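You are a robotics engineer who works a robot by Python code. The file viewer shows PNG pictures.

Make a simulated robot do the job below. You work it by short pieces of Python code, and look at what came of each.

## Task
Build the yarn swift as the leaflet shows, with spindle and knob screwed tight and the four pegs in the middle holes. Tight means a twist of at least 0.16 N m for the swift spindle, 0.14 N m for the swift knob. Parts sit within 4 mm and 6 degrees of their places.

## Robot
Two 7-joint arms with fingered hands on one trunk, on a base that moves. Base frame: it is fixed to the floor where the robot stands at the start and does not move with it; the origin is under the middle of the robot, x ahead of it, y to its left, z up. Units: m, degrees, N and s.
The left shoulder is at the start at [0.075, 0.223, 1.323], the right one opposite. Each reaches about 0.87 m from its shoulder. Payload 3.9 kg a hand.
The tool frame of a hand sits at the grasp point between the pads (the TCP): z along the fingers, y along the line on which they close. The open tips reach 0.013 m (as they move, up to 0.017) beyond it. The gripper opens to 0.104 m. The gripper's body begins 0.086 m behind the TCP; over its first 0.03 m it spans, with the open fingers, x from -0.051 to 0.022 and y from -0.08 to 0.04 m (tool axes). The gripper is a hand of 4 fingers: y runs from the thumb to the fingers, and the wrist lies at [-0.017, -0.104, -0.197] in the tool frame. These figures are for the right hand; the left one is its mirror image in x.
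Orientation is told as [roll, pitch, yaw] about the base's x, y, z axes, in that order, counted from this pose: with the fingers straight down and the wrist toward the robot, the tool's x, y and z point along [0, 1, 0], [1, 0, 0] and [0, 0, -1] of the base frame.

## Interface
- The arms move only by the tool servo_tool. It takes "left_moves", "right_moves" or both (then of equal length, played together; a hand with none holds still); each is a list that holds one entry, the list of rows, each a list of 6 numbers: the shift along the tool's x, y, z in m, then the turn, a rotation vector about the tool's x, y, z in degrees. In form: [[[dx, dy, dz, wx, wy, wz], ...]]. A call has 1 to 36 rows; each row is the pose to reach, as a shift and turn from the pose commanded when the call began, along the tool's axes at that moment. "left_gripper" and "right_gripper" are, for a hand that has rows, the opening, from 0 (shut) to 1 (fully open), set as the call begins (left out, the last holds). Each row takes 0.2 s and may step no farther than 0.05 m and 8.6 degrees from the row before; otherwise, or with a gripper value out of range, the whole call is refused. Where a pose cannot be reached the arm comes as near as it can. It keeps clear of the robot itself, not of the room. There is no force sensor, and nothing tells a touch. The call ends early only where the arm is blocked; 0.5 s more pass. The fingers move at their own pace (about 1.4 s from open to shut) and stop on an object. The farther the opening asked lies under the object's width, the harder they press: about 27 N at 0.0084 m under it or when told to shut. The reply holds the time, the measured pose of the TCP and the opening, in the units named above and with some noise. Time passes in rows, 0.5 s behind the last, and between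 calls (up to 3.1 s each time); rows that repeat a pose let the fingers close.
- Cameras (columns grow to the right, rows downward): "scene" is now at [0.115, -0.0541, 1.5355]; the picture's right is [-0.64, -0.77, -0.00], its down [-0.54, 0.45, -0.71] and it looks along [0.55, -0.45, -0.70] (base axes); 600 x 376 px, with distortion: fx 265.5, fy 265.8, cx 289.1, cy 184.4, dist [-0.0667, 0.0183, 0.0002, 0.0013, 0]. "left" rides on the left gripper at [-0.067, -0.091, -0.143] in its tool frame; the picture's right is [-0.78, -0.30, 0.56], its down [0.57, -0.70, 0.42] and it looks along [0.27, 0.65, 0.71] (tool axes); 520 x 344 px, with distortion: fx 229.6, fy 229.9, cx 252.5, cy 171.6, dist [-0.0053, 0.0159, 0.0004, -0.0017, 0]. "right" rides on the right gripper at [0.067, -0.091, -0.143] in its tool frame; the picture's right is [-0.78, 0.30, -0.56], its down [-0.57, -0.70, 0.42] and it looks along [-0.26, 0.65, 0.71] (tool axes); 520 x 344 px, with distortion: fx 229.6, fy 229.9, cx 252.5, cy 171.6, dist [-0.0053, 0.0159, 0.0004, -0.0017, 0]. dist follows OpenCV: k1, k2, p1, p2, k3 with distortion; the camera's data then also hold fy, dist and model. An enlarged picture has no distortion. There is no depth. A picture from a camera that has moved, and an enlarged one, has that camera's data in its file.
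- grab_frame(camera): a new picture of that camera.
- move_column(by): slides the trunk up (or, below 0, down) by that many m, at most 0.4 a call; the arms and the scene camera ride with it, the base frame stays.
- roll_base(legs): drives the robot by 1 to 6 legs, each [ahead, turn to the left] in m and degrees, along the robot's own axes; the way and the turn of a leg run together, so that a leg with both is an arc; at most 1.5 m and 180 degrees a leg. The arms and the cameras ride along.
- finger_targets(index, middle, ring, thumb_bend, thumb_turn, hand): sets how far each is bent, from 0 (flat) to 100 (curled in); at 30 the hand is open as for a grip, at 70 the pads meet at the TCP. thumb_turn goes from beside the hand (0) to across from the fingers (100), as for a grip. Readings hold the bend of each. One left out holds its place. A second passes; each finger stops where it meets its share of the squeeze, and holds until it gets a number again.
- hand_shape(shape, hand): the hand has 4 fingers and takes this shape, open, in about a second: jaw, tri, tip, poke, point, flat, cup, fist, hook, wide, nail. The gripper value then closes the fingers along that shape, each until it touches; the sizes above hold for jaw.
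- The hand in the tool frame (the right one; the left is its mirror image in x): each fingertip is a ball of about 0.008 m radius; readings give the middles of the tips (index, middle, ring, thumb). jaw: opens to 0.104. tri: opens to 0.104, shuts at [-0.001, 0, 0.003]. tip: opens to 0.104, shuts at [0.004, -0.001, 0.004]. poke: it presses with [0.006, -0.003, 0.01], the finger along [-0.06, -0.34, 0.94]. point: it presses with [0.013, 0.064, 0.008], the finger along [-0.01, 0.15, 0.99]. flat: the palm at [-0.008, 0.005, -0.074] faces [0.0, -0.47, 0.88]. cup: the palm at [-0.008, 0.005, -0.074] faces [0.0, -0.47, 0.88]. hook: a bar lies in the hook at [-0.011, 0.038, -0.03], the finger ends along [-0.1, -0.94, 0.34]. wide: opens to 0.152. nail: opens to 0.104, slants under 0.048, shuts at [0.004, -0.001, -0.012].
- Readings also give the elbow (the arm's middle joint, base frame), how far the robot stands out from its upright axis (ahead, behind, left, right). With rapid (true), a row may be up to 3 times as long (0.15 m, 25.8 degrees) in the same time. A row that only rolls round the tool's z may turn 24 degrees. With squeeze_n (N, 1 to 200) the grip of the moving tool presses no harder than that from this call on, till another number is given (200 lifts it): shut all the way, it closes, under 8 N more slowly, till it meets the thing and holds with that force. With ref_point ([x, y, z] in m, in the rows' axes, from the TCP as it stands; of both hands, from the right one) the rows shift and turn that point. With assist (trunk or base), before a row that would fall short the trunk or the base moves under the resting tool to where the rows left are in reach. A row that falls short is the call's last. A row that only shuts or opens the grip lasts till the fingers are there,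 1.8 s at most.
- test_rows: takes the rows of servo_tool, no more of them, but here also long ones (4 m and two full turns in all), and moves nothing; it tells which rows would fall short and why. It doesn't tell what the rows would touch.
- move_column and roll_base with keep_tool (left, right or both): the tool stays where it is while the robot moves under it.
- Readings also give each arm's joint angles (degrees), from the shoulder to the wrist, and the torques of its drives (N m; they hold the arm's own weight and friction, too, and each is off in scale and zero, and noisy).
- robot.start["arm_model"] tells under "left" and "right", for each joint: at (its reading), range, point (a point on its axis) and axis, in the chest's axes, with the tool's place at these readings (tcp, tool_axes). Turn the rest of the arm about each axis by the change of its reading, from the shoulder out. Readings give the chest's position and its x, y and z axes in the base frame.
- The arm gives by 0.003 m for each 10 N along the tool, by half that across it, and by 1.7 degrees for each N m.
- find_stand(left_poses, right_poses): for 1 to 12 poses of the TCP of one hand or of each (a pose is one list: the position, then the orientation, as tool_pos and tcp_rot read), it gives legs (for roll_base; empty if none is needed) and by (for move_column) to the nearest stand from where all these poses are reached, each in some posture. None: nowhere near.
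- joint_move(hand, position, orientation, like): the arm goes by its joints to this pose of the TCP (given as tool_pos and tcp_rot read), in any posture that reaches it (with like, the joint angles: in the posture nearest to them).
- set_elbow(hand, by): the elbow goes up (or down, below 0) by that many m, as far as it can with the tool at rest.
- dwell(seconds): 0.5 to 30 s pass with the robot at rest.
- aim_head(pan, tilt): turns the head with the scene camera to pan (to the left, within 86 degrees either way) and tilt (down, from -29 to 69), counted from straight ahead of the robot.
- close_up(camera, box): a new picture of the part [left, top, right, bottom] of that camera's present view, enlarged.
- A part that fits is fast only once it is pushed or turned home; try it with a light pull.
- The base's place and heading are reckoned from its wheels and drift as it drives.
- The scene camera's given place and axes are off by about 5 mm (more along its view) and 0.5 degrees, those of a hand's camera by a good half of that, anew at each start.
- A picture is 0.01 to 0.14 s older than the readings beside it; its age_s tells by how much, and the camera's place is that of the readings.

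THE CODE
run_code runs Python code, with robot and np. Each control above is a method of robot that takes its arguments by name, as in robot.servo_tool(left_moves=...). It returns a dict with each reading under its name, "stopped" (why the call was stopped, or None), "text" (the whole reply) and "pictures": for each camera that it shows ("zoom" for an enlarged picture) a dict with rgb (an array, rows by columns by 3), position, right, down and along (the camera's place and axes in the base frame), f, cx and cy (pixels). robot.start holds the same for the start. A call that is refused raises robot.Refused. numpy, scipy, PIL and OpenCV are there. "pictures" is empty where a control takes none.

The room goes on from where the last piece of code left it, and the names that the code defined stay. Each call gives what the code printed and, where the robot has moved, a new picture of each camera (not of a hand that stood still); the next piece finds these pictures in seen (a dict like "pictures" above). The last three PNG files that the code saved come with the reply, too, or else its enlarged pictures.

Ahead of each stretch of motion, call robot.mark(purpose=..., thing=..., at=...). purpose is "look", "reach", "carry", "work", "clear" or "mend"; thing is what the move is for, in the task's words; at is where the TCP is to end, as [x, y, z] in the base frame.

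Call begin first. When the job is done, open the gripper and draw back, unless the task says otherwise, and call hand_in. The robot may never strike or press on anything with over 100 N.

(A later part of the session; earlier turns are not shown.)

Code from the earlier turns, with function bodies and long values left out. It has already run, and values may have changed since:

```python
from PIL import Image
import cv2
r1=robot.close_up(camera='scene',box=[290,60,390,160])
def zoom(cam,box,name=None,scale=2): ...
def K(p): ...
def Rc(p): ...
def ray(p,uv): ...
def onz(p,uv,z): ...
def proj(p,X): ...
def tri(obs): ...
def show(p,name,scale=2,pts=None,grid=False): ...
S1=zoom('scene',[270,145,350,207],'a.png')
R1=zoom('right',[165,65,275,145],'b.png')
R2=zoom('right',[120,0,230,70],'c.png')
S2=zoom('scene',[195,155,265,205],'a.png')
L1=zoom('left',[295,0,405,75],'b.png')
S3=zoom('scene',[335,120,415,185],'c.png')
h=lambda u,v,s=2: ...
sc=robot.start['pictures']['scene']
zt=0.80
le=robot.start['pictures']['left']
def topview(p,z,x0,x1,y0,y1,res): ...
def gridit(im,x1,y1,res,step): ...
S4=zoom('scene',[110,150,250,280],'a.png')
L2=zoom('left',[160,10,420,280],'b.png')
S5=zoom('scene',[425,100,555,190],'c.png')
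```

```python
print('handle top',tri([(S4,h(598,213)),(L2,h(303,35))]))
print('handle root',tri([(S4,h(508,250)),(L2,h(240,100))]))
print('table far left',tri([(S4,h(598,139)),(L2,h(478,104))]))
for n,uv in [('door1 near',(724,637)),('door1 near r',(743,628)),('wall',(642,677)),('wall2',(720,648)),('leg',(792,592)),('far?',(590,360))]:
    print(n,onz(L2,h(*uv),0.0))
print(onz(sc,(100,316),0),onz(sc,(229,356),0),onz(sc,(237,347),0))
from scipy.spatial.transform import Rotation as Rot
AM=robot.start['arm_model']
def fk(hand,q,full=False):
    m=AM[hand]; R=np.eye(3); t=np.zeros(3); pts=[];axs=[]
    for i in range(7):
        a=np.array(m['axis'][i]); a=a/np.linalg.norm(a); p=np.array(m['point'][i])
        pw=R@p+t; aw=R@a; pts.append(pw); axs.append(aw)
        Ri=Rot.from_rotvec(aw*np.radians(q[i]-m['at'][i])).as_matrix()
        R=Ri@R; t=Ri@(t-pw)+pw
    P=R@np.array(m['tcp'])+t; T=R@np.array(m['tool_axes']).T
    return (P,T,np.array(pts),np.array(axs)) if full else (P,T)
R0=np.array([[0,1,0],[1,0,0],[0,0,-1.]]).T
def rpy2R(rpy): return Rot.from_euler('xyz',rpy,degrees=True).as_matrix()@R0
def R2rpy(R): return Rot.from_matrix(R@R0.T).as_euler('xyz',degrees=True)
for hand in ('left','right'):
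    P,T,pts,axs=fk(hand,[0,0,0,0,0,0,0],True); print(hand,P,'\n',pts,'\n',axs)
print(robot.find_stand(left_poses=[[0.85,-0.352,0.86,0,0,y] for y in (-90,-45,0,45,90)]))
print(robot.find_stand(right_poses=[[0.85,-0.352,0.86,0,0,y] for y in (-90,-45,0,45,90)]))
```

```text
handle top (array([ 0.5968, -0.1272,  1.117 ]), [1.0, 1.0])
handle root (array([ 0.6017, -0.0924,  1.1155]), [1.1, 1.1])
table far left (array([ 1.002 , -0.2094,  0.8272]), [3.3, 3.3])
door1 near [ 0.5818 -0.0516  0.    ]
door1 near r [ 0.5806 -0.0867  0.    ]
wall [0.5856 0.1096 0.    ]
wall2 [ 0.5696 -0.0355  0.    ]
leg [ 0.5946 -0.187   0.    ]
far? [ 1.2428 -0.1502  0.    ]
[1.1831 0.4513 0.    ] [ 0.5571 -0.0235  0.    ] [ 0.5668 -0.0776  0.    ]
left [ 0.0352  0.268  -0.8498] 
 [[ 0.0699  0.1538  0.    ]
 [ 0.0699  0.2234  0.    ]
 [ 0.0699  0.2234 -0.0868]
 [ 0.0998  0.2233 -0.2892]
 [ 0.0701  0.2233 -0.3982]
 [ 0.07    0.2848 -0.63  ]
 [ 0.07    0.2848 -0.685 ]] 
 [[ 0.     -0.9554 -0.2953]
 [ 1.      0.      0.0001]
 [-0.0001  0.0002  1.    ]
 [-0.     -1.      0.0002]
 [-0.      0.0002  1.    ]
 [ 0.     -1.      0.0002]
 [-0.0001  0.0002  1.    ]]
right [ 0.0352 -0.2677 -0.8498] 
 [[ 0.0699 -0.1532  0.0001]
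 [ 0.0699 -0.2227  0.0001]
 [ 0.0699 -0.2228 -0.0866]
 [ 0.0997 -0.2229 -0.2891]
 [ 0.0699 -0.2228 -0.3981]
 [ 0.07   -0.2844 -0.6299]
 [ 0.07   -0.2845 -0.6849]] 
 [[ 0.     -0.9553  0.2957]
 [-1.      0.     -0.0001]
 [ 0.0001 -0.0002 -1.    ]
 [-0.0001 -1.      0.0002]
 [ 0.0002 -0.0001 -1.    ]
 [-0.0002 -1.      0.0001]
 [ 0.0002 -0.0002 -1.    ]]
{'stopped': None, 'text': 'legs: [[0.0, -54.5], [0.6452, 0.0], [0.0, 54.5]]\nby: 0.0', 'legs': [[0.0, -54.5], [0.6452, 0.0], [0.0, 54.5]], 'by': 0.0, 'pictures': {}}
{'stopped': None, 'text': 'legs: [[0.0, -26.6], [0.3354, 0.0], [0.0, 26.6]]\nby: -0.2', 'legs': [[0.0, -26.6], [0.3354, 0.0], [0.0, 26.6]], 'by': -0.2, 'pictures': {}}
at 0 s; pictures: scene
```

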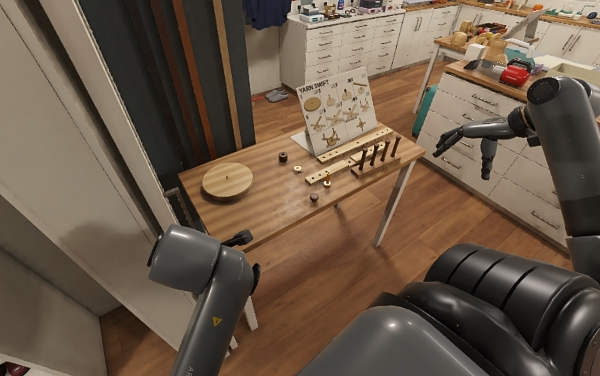

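```python
import time
_M={}
for hd in ('left','right'):
    m=AM[hd]; ax=np.array(m['axis']); ax/=np.linalg.norm(ax,axis=1)[:,None]
    _M[hd]=(ax,np.array(m['point']),np.array(m['at']),np.array(m['tcp']),np.array(m['tool_axes']).T,np.array(m['range']))
def sk(a): return np.array([[0,-a[2],a[1]],[a[2],0,-a[0]],[-a[1],a[0],0]])
_SK={hd:[(sk(a),sk(a)@sk(a)) for a in _M[hd][0]] for hd in _M}
I3=np.eye(3)
def fkf(hd,q):
    ax,pt,at,tcp,T0,rg=_M[hd]; R=I3;t=np.zeros(3);P=np.empty((7,3));A=np.empty((7,3));d=np.radians(q-at);s=np.sin(d);c=1-np.cos(d)
    for i in range(7):
        P[i]=R@pt[i]+t;A[i]=R@ax[i];k,k2=_SK[hd][i];R=R@(I3+s[i]*k+c[i]*k2);t=P[i]-R@pt[i]
    return R@tcp+t,R@T0,P,A
def rv(R):
    return cv2.Rodrigues(np.ascontiguousarray(R))[0].ravel()
def ik(hd,p,T,q0,it=40,qn=None,marg=4):
    q=np.array(q0,float);rg=_M[hd][5];lo=rg[:,0]+marg;hi=rg[:,1]-marg;mid=(lo+hi)/2;half=(hi-lo)/2
    if qn is None: qn=np.array([10,25,0,80,0,0,0.])
    for k in range(it):
        x,R,P,A=fkf(hd,q);e=np.r_[p-x,0.3*rv(T@R.T)]
        J=np.vstack([np.cross(A,x-P).T,0.3*A.T])
        w=np.ones(7)
        for _ in range(2):
            Jw=J*w;Ji=(Jw.T@np.linalg.inv(Jw@Jw.T+1e-4*np.eye(6)))*w[:,None]
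            g=-0.15*((q-mid)/half)**5-0.05*np.radians(q-qn)*np.array([.3,1,.6,0,.1,.1,.1]) if k<it-8 else np.zeros(7)
            g=g*w
            dq=Ji@e+(g-Ji@(J@g));n=np.abs(dq).max()
            if n>0.3:dq*=0.3/n
            qq=q+np.degrees(dq);bad=(qq<lo)|(qq>hi)
            if not bad.any():break
            w[bad]=0.02
        q=np.clip(qq,lo,hi)
    x,R,P,A=fkf(hd,q);e=np.r_[p-x,0.3*rv(T@R.T)]
    return q,np.linalg.norm(e),P
def Rz(a): return Rot.from_euler('z',a,degrees=True).as_matrix()
def torso_clear(P):
    pts=np.vstack([np.linspace(P[2],P[3],4),np.linspace(P[3],P[5],6)])
    return np.min(np.hypot(pts[:,0]/1.0,pts[:,1]))
def yawrange(hd,p,y0):
    q0=np.array(AM[hd]['at']); best=None
    for s in (q0,np.array([10,25,0,80,0,-40,0.]),np.array([10,25,0,80,60 if hd=='right' else -60,-60,0.])):
        q,e,P=ik(hd,p,Rz(y0)@R0,s)
        if e<1e-3: best=q;break
    if best is None: return None
    out=[]
    for sg in (-1,1):
        q=best;y=y0
        while abs(y-y0)<200:
            qq,e,P=ik(hd,p,Rz(y+sg*10)@R0,q,it=16)
            if e>1e-3 or np.abs(qq-q).max()>40 or torso_clear(P)<0.17:break
            q=qq;y+=sg*10
        out.append(y)
    return out
t=time.time()
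for dz in (-0.6,-0.47,-0.35,-0.25):
    print('dz',dz)
    for dy in (0.3,0.15,0,-0.2,-0.35):
        print('  dy',dy,[ (dx,yawrange('right',np.array([0.07+dx,-0.223+dy,dz]),int(np.degrees(np.arctan2(dy,dx))/10)*10)) for dx in (0.1,0.2,0.3,0.4,0.5,0.6)])
print(time.time()-t)
```

```text
dz -0.6
  dy 0.3 [(0.1, [70, 70]), (0.2, [50, 250]), (0.3, [20, 170]), (0.4, [-50, 110]), (0.5, [-10, 60]), (0.6, None)]
  dy 0.15 [(0.1, [40, 250]), (0.2, [20, 230]), (0.3, [-60, 220]), (0.4, [-120, 150]), (0.5, [-60, 80]), (0.6, None)]
  dy 0 [(0.1, [-60, 200]), (0.2, [-110, 200]), (0.3, [-160, 200]), (0.4, [-150, 200]), (0.5, [-90, 80]), (0.6, [-30, 20])]
  dy -0.2 [(0.1, [-260, 140]), (0.2, [-240, 160]), (0.3, [-200, 20]), (0.4, [-150, 80]), (0.5, [-90, 30]), (0.6, None)]
  dy -0.35 [(0.1, [-240, 130]), (0.2, [-210, 70]), (0.3, [-160, 40]), (0.4, [-110, 10]), (0.5, None), (0.6, None)]
dz -0.47
  dy 0.3 [(0.1, [70, 70]), (0.2, [50, 250]), (0.3, [10, 240]), (0.4, [-80, 180]), (0.5, [-60, 110]), (0.6, [-20, 50])]
  dy 0.15 [(0.1, [40, 250]), (0.2, [0, 230]), (0.3, [-40, 220]), (0.4, [-90, 220]), (0.5, [-110, 130]), (0.6, [-60, 70])]
  dy 0 [(0.1, [-80, 200]), (0.2, [-90, 200]), (0.3, [-100, 200]), (0.4, [-120, 200]), (0.5, [-150, 140]), (0.6, [-80, 70])]
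  dy -0.2 [(0.1, [-150, 140]), (0.2, [-160, 160]), (0.3, [-230, 170]), (0.4, [-200, 180]), (0.5, [-140, 80]), (0.6, [-80, 30])]
  dy -0.35 [(0.1, [-260, 130]), (0.2, [-240, 140]), (0.3, [-210, 150]), (0.4, [-160, 60]), (0.5, [-110, 20]), (0.6, [-50, -30])]
dz -0.35
  dy 0.3 [(0.1, [70, 70]), (0.2, [50, 250]), (0.3, [0, 240]), (0.4, [-40, 230]), (0.5, [-70, 140]), (0.6, [-50, 80])]
  dy 0.15 [(0.1, None), (0.2, None), (0.3, [-20, 220]), (0.4, [-60, 220]), (0.5, [-80, 210]), (0.6, [-90, 100])]
  dy 0 [(0.1, None), (0.2, None), (0.3, None), (0.4, [-90, 200]), (0.5, [-100, 200]), (0.6, [-110, 90])]
  dy -0.2 [(0.1, None), (0.2, None), (0.3, [-130, 170]), (0.4, [-210, 180]), (0.5, [-170, 120]), (0.6, [-110, 60])]
  dy -0.35 [(0.1, [-270, 130]), (0.2, [-250, 140]), (0.3, [-230, 160]), (0.4, [-190, 110]), (0.5, [-130, 50]), (0.6, [-90, 10])]
dz -0.25
  dy 0.3 [(0.1, None), (0.2, [50, 50]), (0.3, [10, 240]), (0.4, [-20, 230]), (0.5, [-40, 150]), (0.6, [-60, 90])]
  dy 0.15 [(0.1, None), (0.2, None), (0.3, None), (0.4, [-40, 220]), (0.5, [-50, 210]), (0.6, [-90, 110])]
  dy 0 [(0.1, None), (0.2, None), (0.3, None), (0.4, [-40, 40]), (0.5, [-100, 200]), (0.6, [-120, 110])]
  dy -0.2 [(0.1, None), (0.2, None), (0.3, None), (0.4, [-120, 180]), (0.5, [-180, 170]), (0.6, [-120, 70])]
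  dy -0.35 [(0.1, [-270, 80]), (0.2, [-260, 140]), (0.3, [-150, 160]), (0.4, [-200, 150]), (0.5, [-140, 60]), (0.6, [-100, 20])]
25.378810167312622
at 0 s; pictures: none, as the robot has not moved
```

```python
ri=robot.start['pictures']['right']
Image.fromarray(gridit(topview(ri,0.0,-0.8,1.2,-1.6,0.8,0.003),1.2,0.8,0.003,0.2)).save('a.png')
Image.fromarray(gridit(topview(le,0.0,-0.8,1.2,-1.6,0.8,0.003),1.2,0.8,0.003,0.2)).save('b.png')
```

```text
at 0 s; pictures: a.png, b.png
```

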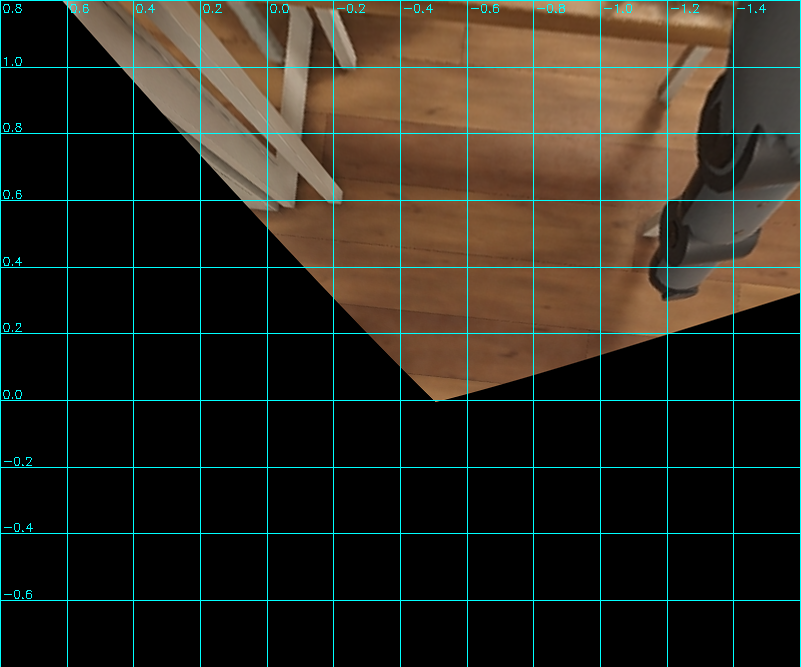

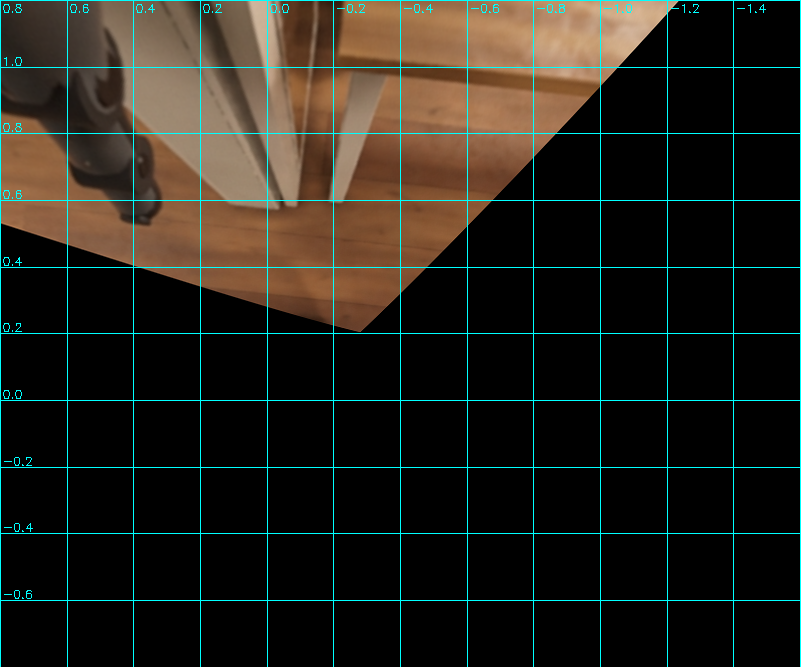

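```python
for i in range(5):
    r=robot.grab_frame(camera='right'); p=r['pictures']['right']; print(p['position'],p['along'],[k for k in r if k not in('pictures','text')],r['text'][:80])
# hand profile in tool coordinates (plane x_tool=+0.005)
P0=np.array(robot.start['right_tool_pos'])
def onplane(p,uv,X0,n):
    o,d=ray(p,uv); return o+d*((X0-o)@n)/(d@n)
for n,uv in [('index tip',(127,467)),('dip',(150,442)),('pip',(215,397)),('mcp',(335,280)),('palm under',(480,330)),('thumb base front',(535,322)),('thumb base back',(655,345)),('thumb j back',(640,465)),('thumb j2 back',(607,570)),('thumb tip',(548,645)),('heel',(720,337)),('heel2',(815,312))]:
    X=onplane(S5,h(*uv),P0+np.array([0,0.005,0]),np.array([0,1.,0])); print(n,R0.T@(X-P0))
R3=zoom('right',[235,100,330,200],'a.png')
R4=zoom('right',[250,30,400,130],'b.png')
```

```text
[ 0.1287 -0.6194  1.2755] [ 0.6487 -0.2657 -0.7131] ['stopped', 'taken'] taken
[ 0.1287 -0.6194  1.2755] [ 0.6487 -0.2657 -0.7131] ['stopped', 'taken'] taken
[ 0.1287 -0.6194  1.2755] [ 0.6487 -0.2657 -0.7131] ['stopped', 'taken'] taken
[ 0.1287 -0.6194  1.2755] [ 0.6487 -0.2657 -0.7131] ['stopped', 'taken'] taken
[ 0.1287 -0.6194  1.2755] [ 0.6487 -0.2657 -0.7131] ['stopped', 'taken'] taken
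index tip [0.005  0.0656 0.0115]
dip [ 0.005   0.0628 -0.    ]
pip [ 0.005   0.052  -0.0233]
mcp [ 0.005   0.0382 -0.0716]
palm under [ 0.005   0.0004 -0.0747]
thumb base front [ 0.005  -0.0098 -0.0826]
thumb base back [ 0.005  -0.0358 -0.0892]
thumb j back [ 0.005  -0.0485 -0.058 ]
thumb j2 back [ 0.005  -0.0566 -0.0268]
thumb tip [ 0.005  -0.0558  0.0017]
heel [ 0.005  -0.0466 -0.0974]
heel2 [ 0.005  -0.0598 -0.1117]
at 0 s; pictures: a.png, b.png
```

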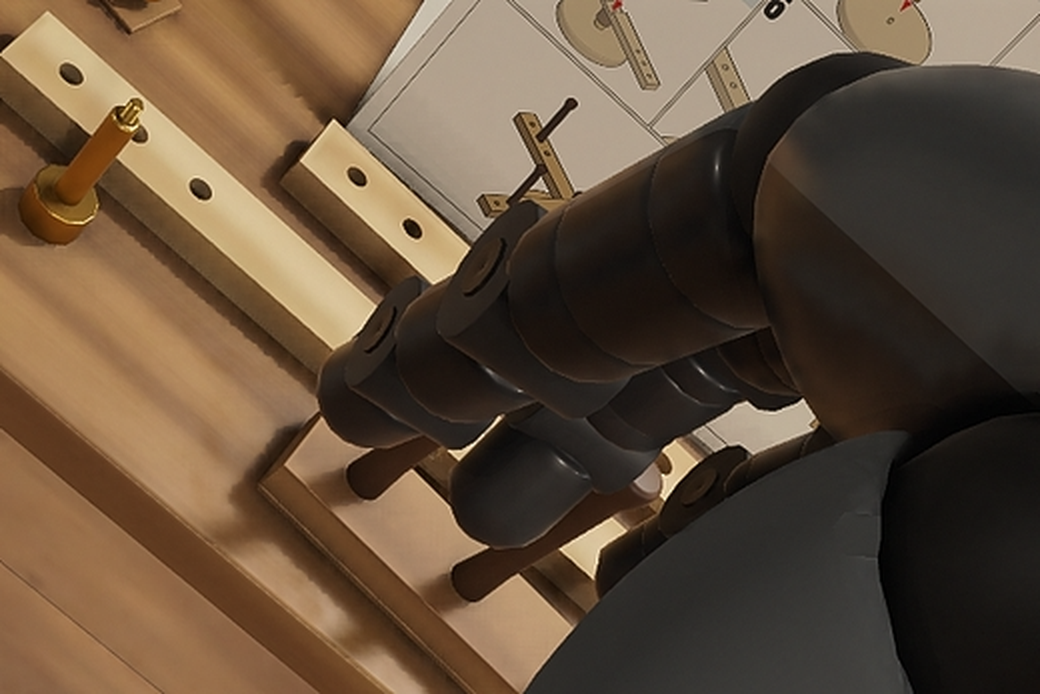

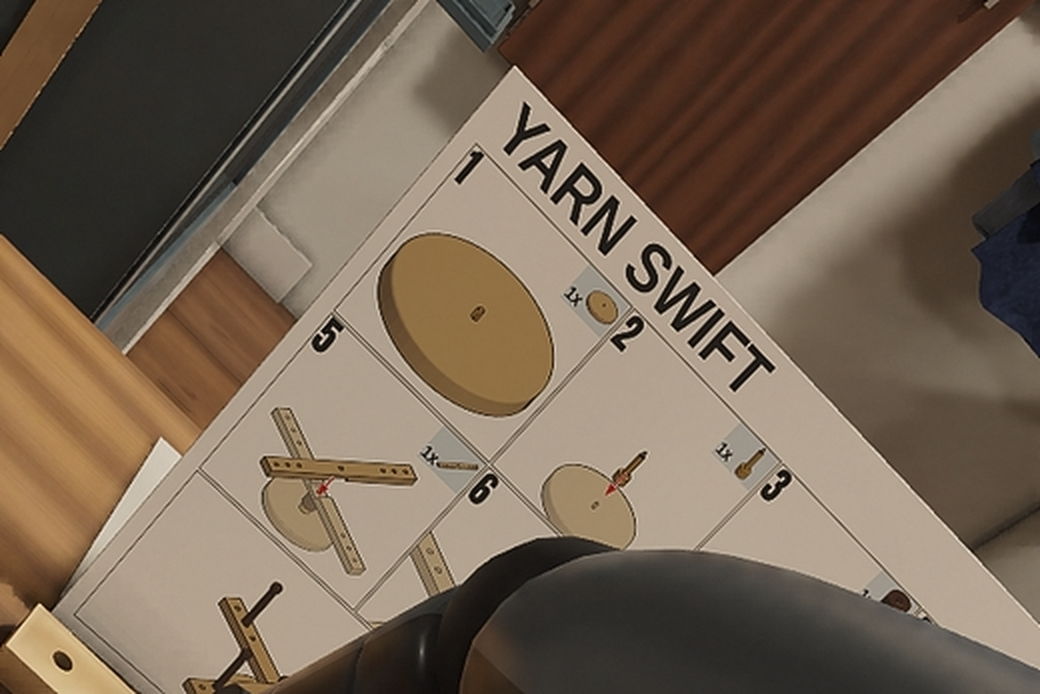

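```python
print('leaflet top-left',tri([(R4,h(513,65)),(r1['pictures']['zoom'],(136,111))]))
print('leaflet bottom-left',tri([(R1,h(845,462)),(S1,h(665,143))]))
print('peg1 foot',tri([(R3,h(366,480)),(S3,h(426,572))]),'peg2 foot',tri([(R3,h(471,581)),(S3,h(553,520))]),'peg2 top',tri([(R3,h(646,482)),(S3,h(617,294))]))
from scipy.spatial.transform import Slerp
last=robot.start; LOG=[]
cmd={hd:(np.array(last[hd+'_tool_pos'],float),rpy2R(last[hd+'_tcp_rot'])) for hd in ('left','right')}
def meas(hd,r=None):
    r=r or last; return np.array(r[hd+'_tool_pos'],float),rpy2R(r[hd+'_tcp_rot'])
def sync(hd): cmd[hd]=meas(hd)
def upd(r):
    global last
    last={**last,**{k:v for k,v in r.items()}}; LOG.append({k:v for k,v in r.items() if k!='pictures'}); return r
def Y(yaw,roll=0,pitch=0): return rpy2R([roll,pitch,yaw])
def rows_of(hd,poses):
    p0,Ra=cmd[hd]
    return [[float(x) for x in np.r_[Ra.T@(p-p0),np.degrees(Rot.from_matrix(Ra.T@R).as_rotvec())]] for p,R in poses]
def dense(start,wps,blend=0.0):
    # polyline of poses, densely sampled, corners rounded over 'blend' metres
    pts=[start]+[(np.array(p,float),R) for p,R in wps]; P=[];Q=[]
    for (a,Ra),(b,Rb) in zip(pts[:-1],pts[1:]):
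        w=Rot.from_matrix(Ra.T@Rb).as_rotvec(); n=int(max(np.linalg.norm(b-a)/0.001,np.degrees(np.linalg.norm(w))/0.18,2))
        s=np.arange(n)/n; P.append(a+np.outer(s,b-a)); Q.append((Rot.from_matrix(Ra)*Rot.from_rotvec(np.outer(s,w))).as_quat())
    P=np.vstack(P+[pts[-1][0][None]]);Q=np.vstack(Q+[Rot.from_matrix(pts[-1][1]).as_quat()[None]])
    for i in range(1,len(Q)):
        if Q[i]@Q[i-1]<0:Q[i]*=-1
    k=min(int(blend/0.001),len(P)-1)
    if k>1:
        def sm(A):
            E=np.vstack([2*A[0]-A[k:0:-1],A,2*A[-1]-A[-2:-k-2:-1]]); w=np.hanning(2*k+1);w/=w.sum()
            return np.stack([np.convolve(E[:,j],w,'valid') for j in range(A.shape[1])],1)
        P=sm(P);Q=sm(Q);Q/=np.linalg.norm(Q,axis=1)[:,None]
    return P,Rot.from_quat(Q)
def plan(start,wps,v=0.04,w=8.0,blend=0.0,n=None,ease=True):
    P,Q=dense(start,wps,blend)
    ds=np.maximum(np.linalg.norm(np.diff(P,axis=0),axis=1)/v,np.degrees((Q[:-1].inv()*Q[1:]).magnitude())/w)+1e-9
    S=np.r_[0,np.cumsum(ds)];L=S[-1]
    def prof(m):
        wt=np.ones(m)
        if ease and m>=4: wt[0]=0.55;wt[-1]=0.4;wt[-2]=0.8
        return wt
    m=n or 1
    while n is None and prof(m).sum()<L-1e-6: m+=1
    s=np.cumsum(prof(m));s=s/s[-1]*L
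    sl=Slerp(S,Q); s=np.clip(s,0,S[-1])
    return [(np.array([np.interp(x,S,P[:,j]) for j in range(3)]),sl(x).as_matrix()) for x in s]
def status(hd):
    p,R=meas(hd);pc,Rc_=cmd[hd]
    print(hd,'t',last['time_s'],'pos',p,'rot',last[hd+'_tcp_rot'],'err mm',np.round((p-pc)*1000,1),'deg',np.round(np.degrees(Rot.from_matrix(R@Rc_.T).as_rotvec()),2),'w',last[hd+'_grip_width'],'q',last[hd+'_joint angles'],'elbow',last[hd+'_elbow'])
def run(right=None,left=None,rg=None,lg=None,quiet=False,**kw):
    a={}
    if right is not None and left is not None:
        n=max(len(right),len(left)); right=right+[right[-1]]*(n-len(right)); left=left+[left[-1]]*(n-len(left))
    if right is not None:
        a['right_moves']=[rows_of('right',right)]
        if rg is not None:a['right_gripper']=float(rg)
    if left is not None:
        a['left_moves']=[rows_of('left',left)]
        if lg is not None:a['left_gripper']=float(lg)
    r=upd(robot.servo_tool(**a,**kw))
    for hd,ps in (('right',right),('left',left)):
        if ps is not None:
            cmd[hd]=ps[-1]
            if not quiet or r['stopped']: status(hd)
    if r['stopped']: print('STOPPED',r['stopped']); print(r['text'])
    return r
def go(hd,wps,g=None,v=0.04,w=8.0,blend=0.0,n=None,**kw):
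    ps=plan(cmd[hd],wps,v,w,blend,n)
    return run(right=ps,rg=g,**kw) if hd=='right' else run(left=ps,lg=g,**kw)
def test(hd,poses):
    r=robot.test_rows(**{hd+'_moves':[rows_of(hd,poses)]}); print(r['text']); return r
# offline check of the stand
def chk(stand,hd,p,yaw,zc=1.322,q0=None):
    Rb=Rz(stand[2]); pc=Rb.T@(np.array(p)-[stand[0],stand[1],zc]);T=Rb.T@Y(yaw);best=None
    for s in ([q0] if q0 is not None else [])+[np.array(AM[hd]['at']),np.array([10,25,0,80,0,-40,0.]),np.array([10,25,0,80,60 if hd=='right' else -60,-60,0.])]:
        q,e,P=ik(hd,pc,T,s)
        if e<1e-3: return np.round(q),round(torso_clear(P),3),Rb@P[3]+[stand[0],stand[1],zc]
    return None
st=(0.284,-0.393,14)
for n,p,ys in [('spindle',(0.595,-0.645,0.83),(0,45,90,130)),('knob',(0.568,-0.547,0.825),(0,45,90,130)),('spacer',(0.827,-0.61,0.82),(0,45,90)),('washer',(0.734,-0.612,0.83),(84,)),('lower',(0.625,-0.81,0.81),(-6,)),('upper',(0.686,-0.94,0.81),(-7,)),('peg1',(0.556,-0.8,0.91),(-10,30,80)),('peg4',(0.523,-0.975,0.91),(-10,30)),('disc',(0.85,-0.352,0.86),(-60,-30,0,45,90,130)),('far hole',(0.97,-0.24,1.0),(0,40))]:
    for y in ys: print(n,y,chk(st,'right',p,y))
```

```text
leaflet top-left (array([ 0.8889, -0.7345,  1.0732]), [7.6, 7.6])
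leaflet bottom-left (array([ 0.7517, -0.7316,  0.8083]), [7.5, 7.5])
peg1 foot (array([ 0.5617, -0.8049,  0.8201]), [5.4, 5.4]) peg2 foot (array([ 0.5523, -0.8662,  0.8184]), [6.1, 6.1]) peg2 top (array([ 0.5532, -0.8692,  0.9182]), [6.1, 6.1])
spindle 0 (array([-59.,  14., -11., 128.,  -9., -34.,  25.]), np.float64(0.23), array([ 0.1707, -0.6811,  1.1594]))
spindle 45 (array([-52.,  17.,   5., 131.,  49., -53., -50.]), np.float64(0.237), array([ 0.2007, -0.7047,  1.1384]))
spindle 90 (array([-40.,  33.,   6., 123.,  70., -75., -82.]), np.float64(0.262), array([ 0.2756, -0.7732,  1.13  ]))
spindle 130 (array([ -27.,   54.,   -8.,  119.,   81.,  -83., -103.]), np.float64(0.291), array([ 0.3721, -0.8338,  1.162 ]))
knob 0 (array([-54.,  27., -31., 125., -42., -41.,  65.]), np.float64(0.241), array([ 0.1992, -0.7345,  1.1609]))
knob 45 (array([-53.,  33., -21., 133.,  18., -35., -15.]), np.float64(0.258), array([ 0.2161, -0.7618,  1.1676]))
knob 90 (array([-39.,  46., -16., 131.,  60., -55., -63.]), np.float64(0.279), array([ 0.3028, -0.8128,  1.1575]))
knob 130 (array([-23.,  48., -21., 126.,  69., -79., -90.]), np.float64(0.287), array([ 0.3764, -0.8116,  1.1325]))
spacer 0 (array([-14.,  19.,  -8., 103.,   0., -53.,  27.]), np.float64(0.253), array([ 0.3818, -0.6883,  1.0487]))
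spacer 45 (array([-10.,  31.,  -3., 101.,  48., -56., -32.]), np.float64(0.272), array([ 0.4205, -0.739 ,  1.0717]))
spacer 90 (array([  5.,  39.,  -8.,  85.,  76., -76., -78.]), np.float64(0.289), array([ 0.5033, -0.7528,  1.0999]))
washer 84 (array([-16.,  38.,  -2., 108.,  71., -72., -69.]), np.float64(0.279), array([ 0.3998, -0.7777,  1.0981]))
lower -6 (array([-45.,   7.,  21., 117.,  31., -43., -12.]), np.float64(0.224), array([ 0.2191, -0.6638,  1.1042]))
upper -7 (array([-29.,  22.,  35.,  94.,  48., -49., -24.]), np.float64(0.251), array([ 0.3095, -0.7338,  1.0849]))
peg1 -10 (array([-61.,  -4.,  25., 140.,  35., -52., -13.]), np.float64(0.203), array([ 0.1585, -0.6095,  1.1538]))
peg1 30 (array([-50.,   3.,  42., 132.,  67., -76., -58.]), np.float64(0.216), array([ 0.1954, -0.6513,  1.1208]))
peg1 80 (array([-48.,  28.,  38., 121.,  87., -92., -90.]), np.float64(0.253), array([ 0.2339, -0.7665,  1.1548]))
peg4 -10 (array([-40.,   6.,  61., 114.,  60., -69., -38.]), np.float64(0.224), array([ 0.232 , -0.6739,  1.0979]))
peg4 30 (array([-42.,  22.,  60.,  99.,  83., -86., -74.]), np.float64(0.247), array([ 0.2464, -0.7482,  1.1283]))
disc -60 (array([  27.,   -1.,  -38.,   66.,  -17., -102.,  114.]), np.float64(0.247), array([ 0.545 , -0.5203,  1.0738]))
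disc -30 (array([ 18.,   7., -41.,  80., -20., -88.,  89.]), np.float64(0.253), array([ 0.52  , -0.5715,  1.0539]))
disc 0 (array([ 13.,  15., -40.,  90., -13., -71.,  62.]), np.float64(0.262), array([ 0.5069, -0.62  ,  1.05  ]))
disc 45 (array([ 13.,  24., -35.,  96.,  21., -56.,   9.]), np.float64(0.274), array([ 0.5207, -0.663 ,  1.0636]))
disc 90 (array([ 24.,  25., -30.,  85.,  61., -68., -49.]), np.float64(0.28), array([ 0.5746, -0.6504,  1.0895]))
disc 130 (array([ 41.,  22., -36.,  62.,  79., -85., -90.]), np.float64(0.285), array([ 0.6376, -0.6015,  1.1364]))
far hole 0 (array([ 53.,  13., -50.,  67.,  14., -77.,  68.]), np.float64(0.278), array([ 0.656 , -0.5342,  1.1667]))
far hole 40 (array([ 49.,  19., -43.,  73.,  34., -62.,  22.]), np.float64(0.284), array([ 0.6576, -0.5701,  1.1617]))
at 0 s; pictures: none, as the robot has not moved
```

```python
cmd['left']=(np.array([0.4322,-0.0732,1.0472]),Y(0)); cmd['right']=(np.array([0.218,-0.686,1.1323]),Y(0))
pr=plan(cmd['right'],[((0.225,-0.40,1.02),Y(62))],n=12)
pl=plan(cmd['left'],[((0.29,0.08,0.97),Y(-22))],n=12)
test('right',pr); test('left',pl)
print(chk((0,0,0),'left',(0.29,0.08,0.97),-22),chk((0,0,0),'right',(0.225,-0.40,1.02),62))
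```

```text
every row is in reach
right fingertips at the last pose, as now bent (base frame): [[0.242, -0.343, 1.017], [0.263, -0.352, 1.016], [0.284, -0.365, 1.02], [0.197, -0.453, 1.019]]
left hand would fall short: row 8, 9, 10, 11, 12 (row 8: the arm would meet the robot's body; short by 0.009 m and 1.0 degrees; the last pose is in reach with the trunk moved by 0.05 m; with assist the robot looks for a place from which the rows are in reach)
left fingertips at the last pose, as now bent (base frame): [[0.34, 0.047, 0.967], [0.349, 0.068, 0.966], [0.358, 0.09, 0.97], [0.234, 0.103, 0.969]]
None (array([-48.,  32.,  44., 140.,  93., -93., -65.]), np.float64(0.259), array([-0.1338, -0.3713,  1.1664]))
at 0 s; pictures: scene
```

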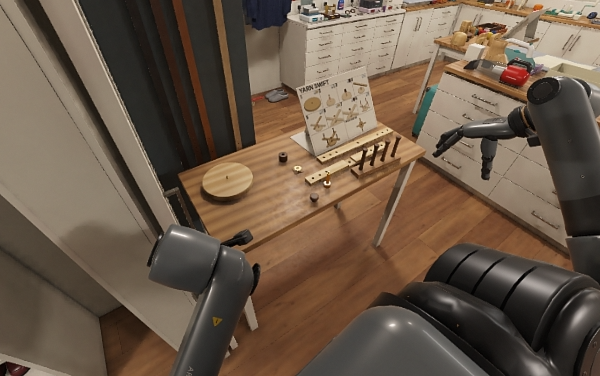

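```python
robot.mark(purpose='reach',thing='swift spindle',at=[0.60,-0.74,1.02])
r=upd(robot.hand_shape(shape='tri',hand='right')); print(r['right_fingertips'],r['right_bend'])
r=go('right',[((0.225,-0.41,1.02),Y(62))],g=0.6)
print(r['right_fingertips'],r['right_bend'],r['stands out'])
PRE={c:r['pictures'][c] for c in r['pictures']}; print(PRE.keys())
r=upd(robot.roll_base(legs=[[0,-56.0],[0.497,0],[0,71.6]])); print(r['text'])
```

```text
[[0.0127, 0.0595, 0.0027], [-0.011, 0.0596, 0.0035], [-0.0294, -0.0071, -0.0508], [-0.001, -0.0608, 0.0007]] [30.0, 30.0, 93.0, 30.0, 98.0]
right t 3.2 pos [ 0.2262 -0.4108  1.0203] rot [0.0, 0.0, 62.2] err mm [ 1.2 -0.8  0.3] deg [0.  0.  0.2] w 0.0622 q [-44.7, 30.5, 44.9, 138.4, 92.3, -96.5, -65.7] elbow [-0.1241, -0.3687, 1.1494]
[[0.0104, 0.0389, 0.0039], [-0.011, 0.0393, 0.0046], [-0.0291, -0.0068, -0.0538], [-0.0002, -0.0386, 0.0032]] [46.0, 46.0, 95.0, 47.0, 99.0] [0.509, 0.236, 0.286, 0.561]
dict_keys([])
time_s: 12.5
left_tool_pos: [0.7264, -0.3817, 1.0481]
left_tcp_rot: [0.1, 0.0, 14.5]
left_grip_width: 0.1036
left_shape: jaw
left_bend: [30.0, 30.0, 30.0, 30.0, 98.0]
left_fingertips: [[-0.012, 0.0594, 0.003], [0.0109, 0.0601, 0.0033], [0.0351, 0.0603, -0.0003], [0.0, -0.0598, 0.0014]]
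left_joint angles: [16.1, -3.1, -55.2, 113.6, -21.3, -104.3, 52.1]
left_joint torques: [7.91, -7.55, 1.54, 7.41, -1.18, 0.4, 0.06]
left_elbow: [0.4051, -0.2032, 1.0508]
right_tool_pos: [0.6101, -0.7591, 1.0206]
right_tcp_rot: [0.2, 0.1, 76.6]
right_grip_width: 0.0622
right_shape: tri
right_bend: [46.0, 46.0, 95.0, 47.0, 99.0]
right_fingertips: [[0.0104, 0.0389, 0.0039], [-0.011, 0.0393, 0.0046], [-0.0291, -0.0068, -0.0538], [-0.0002, -0.0386, 0.0032]]
right_joint angles: [-44.7, 30.5, 45.1, 138.4, 92.5, -96.5, -65.6]
right_joint torques: [-1.18, 6.62, 5.74, 4.27, 0.05, 0.35, 0.1]
right_elbow: [0.2595, -0.8053, 1.1502]
trunk travel left (down, up): [-0.775, 0.165]
robot x, y, heading: [0.2929, -0.4187, 14.5]
stands out: [0.509, 0.239, 0.285, 0.561]
chest position: [0.2893, -0.4186, 1.3214]
chest axes: [[0.9683, 0.25, 0.0], [-0.25, 0.9683, 0.0005], [0.0001, -0.0004, 1.0]]
head pan, tilt: [-39.6, 44.6]
at 12 s; pictures: scene, right, left
```

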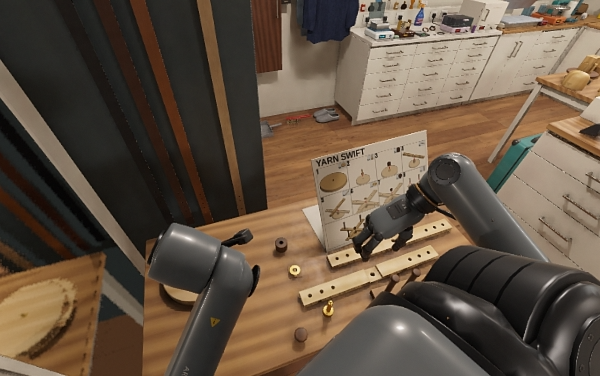

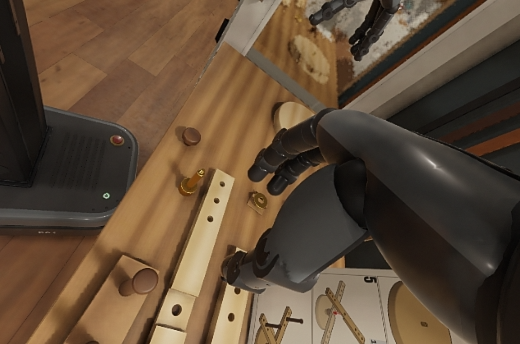

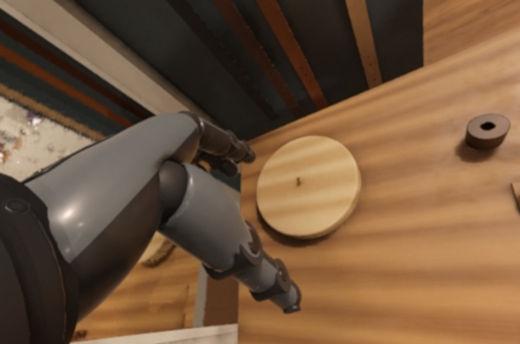

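```python
sync('left');sync('right')
for c in seen: print(c,seen[c]['position'],seen[c]['along'])
A_r1=zoom('right',[150,115,280,225],'a.png')
A_r2=zoom('right',[105,235,265,344],'b.png')
A_s1=zoom('scene',[262,228,372,348],'c.png')
A_l1=zoom('left',[245,125,375,245]); A_l2=zoom('left',[440,100,520,160])
A_s2=zoom('scene',[320,215,460,305])
```

```text
scene [ 0.4145 -0.4424  1.5351] [ 0.6448 -0.3026 -0.7019]
right [ 0.5249 -0.832   1.1638] [ 0.4069  0.5685 -0.7149]
left [ 0.655  -0.4693  1.1883] [ 0.5628  0.42   -0.7119]
at 12 s; pictures: a.png, b.png, c.png
```

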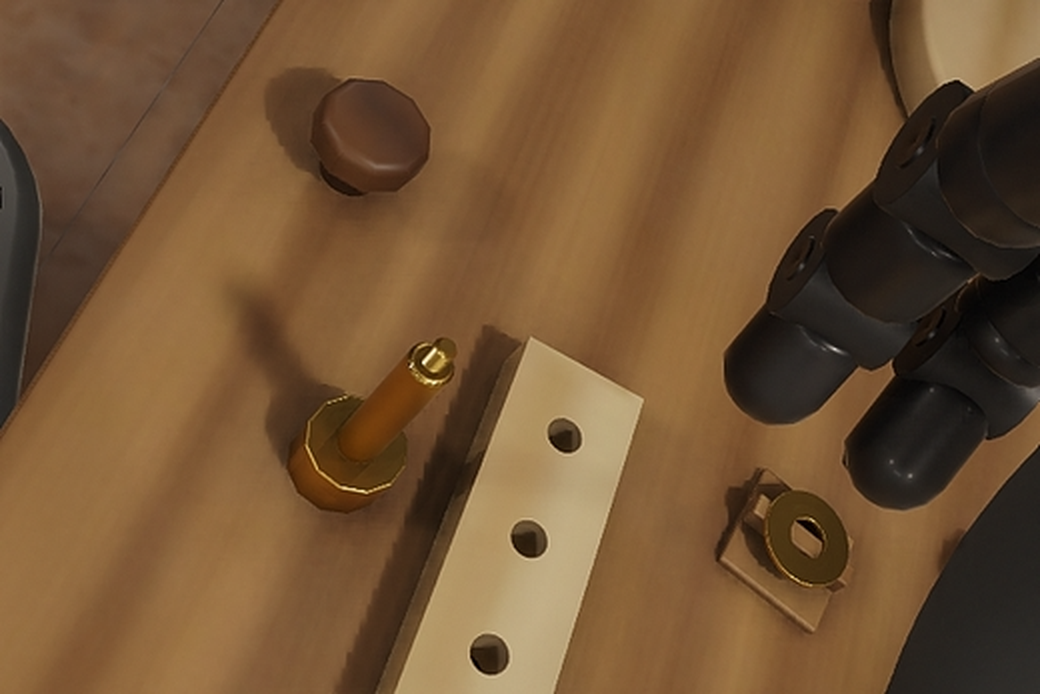

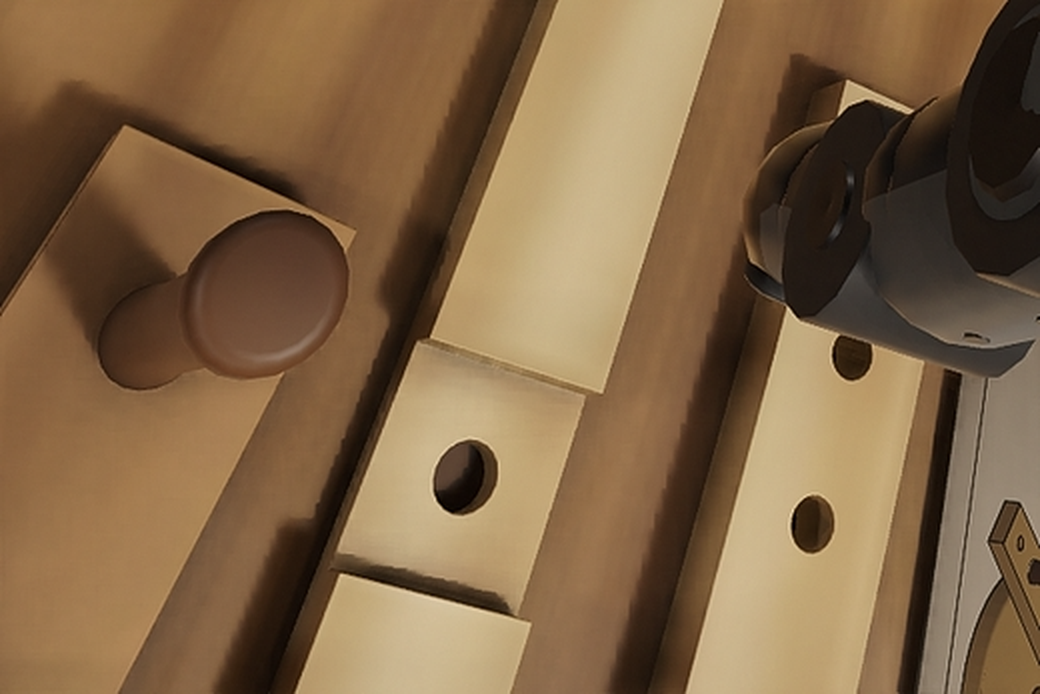

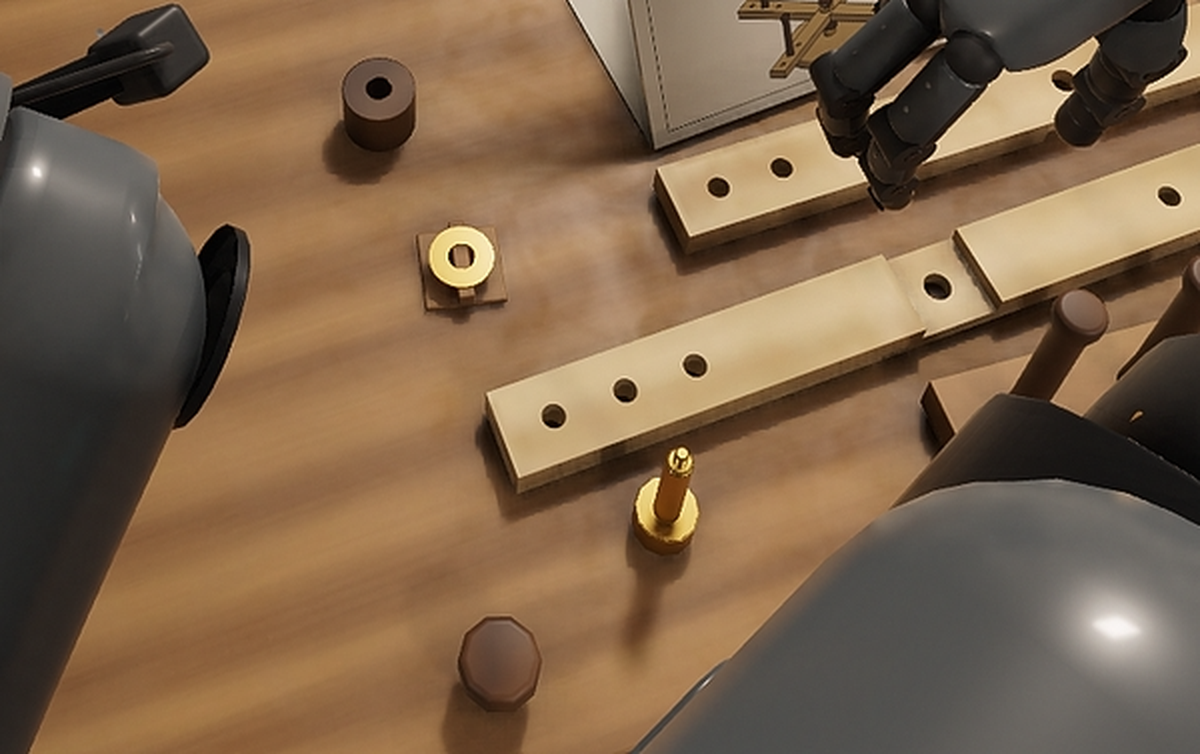

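```python
show(A_l1,'a.png');show(A_l2,'b.png');show(A_s2,'c.png')
```

```text
at 12 s; pictures: a.png, b.png, c.png
```

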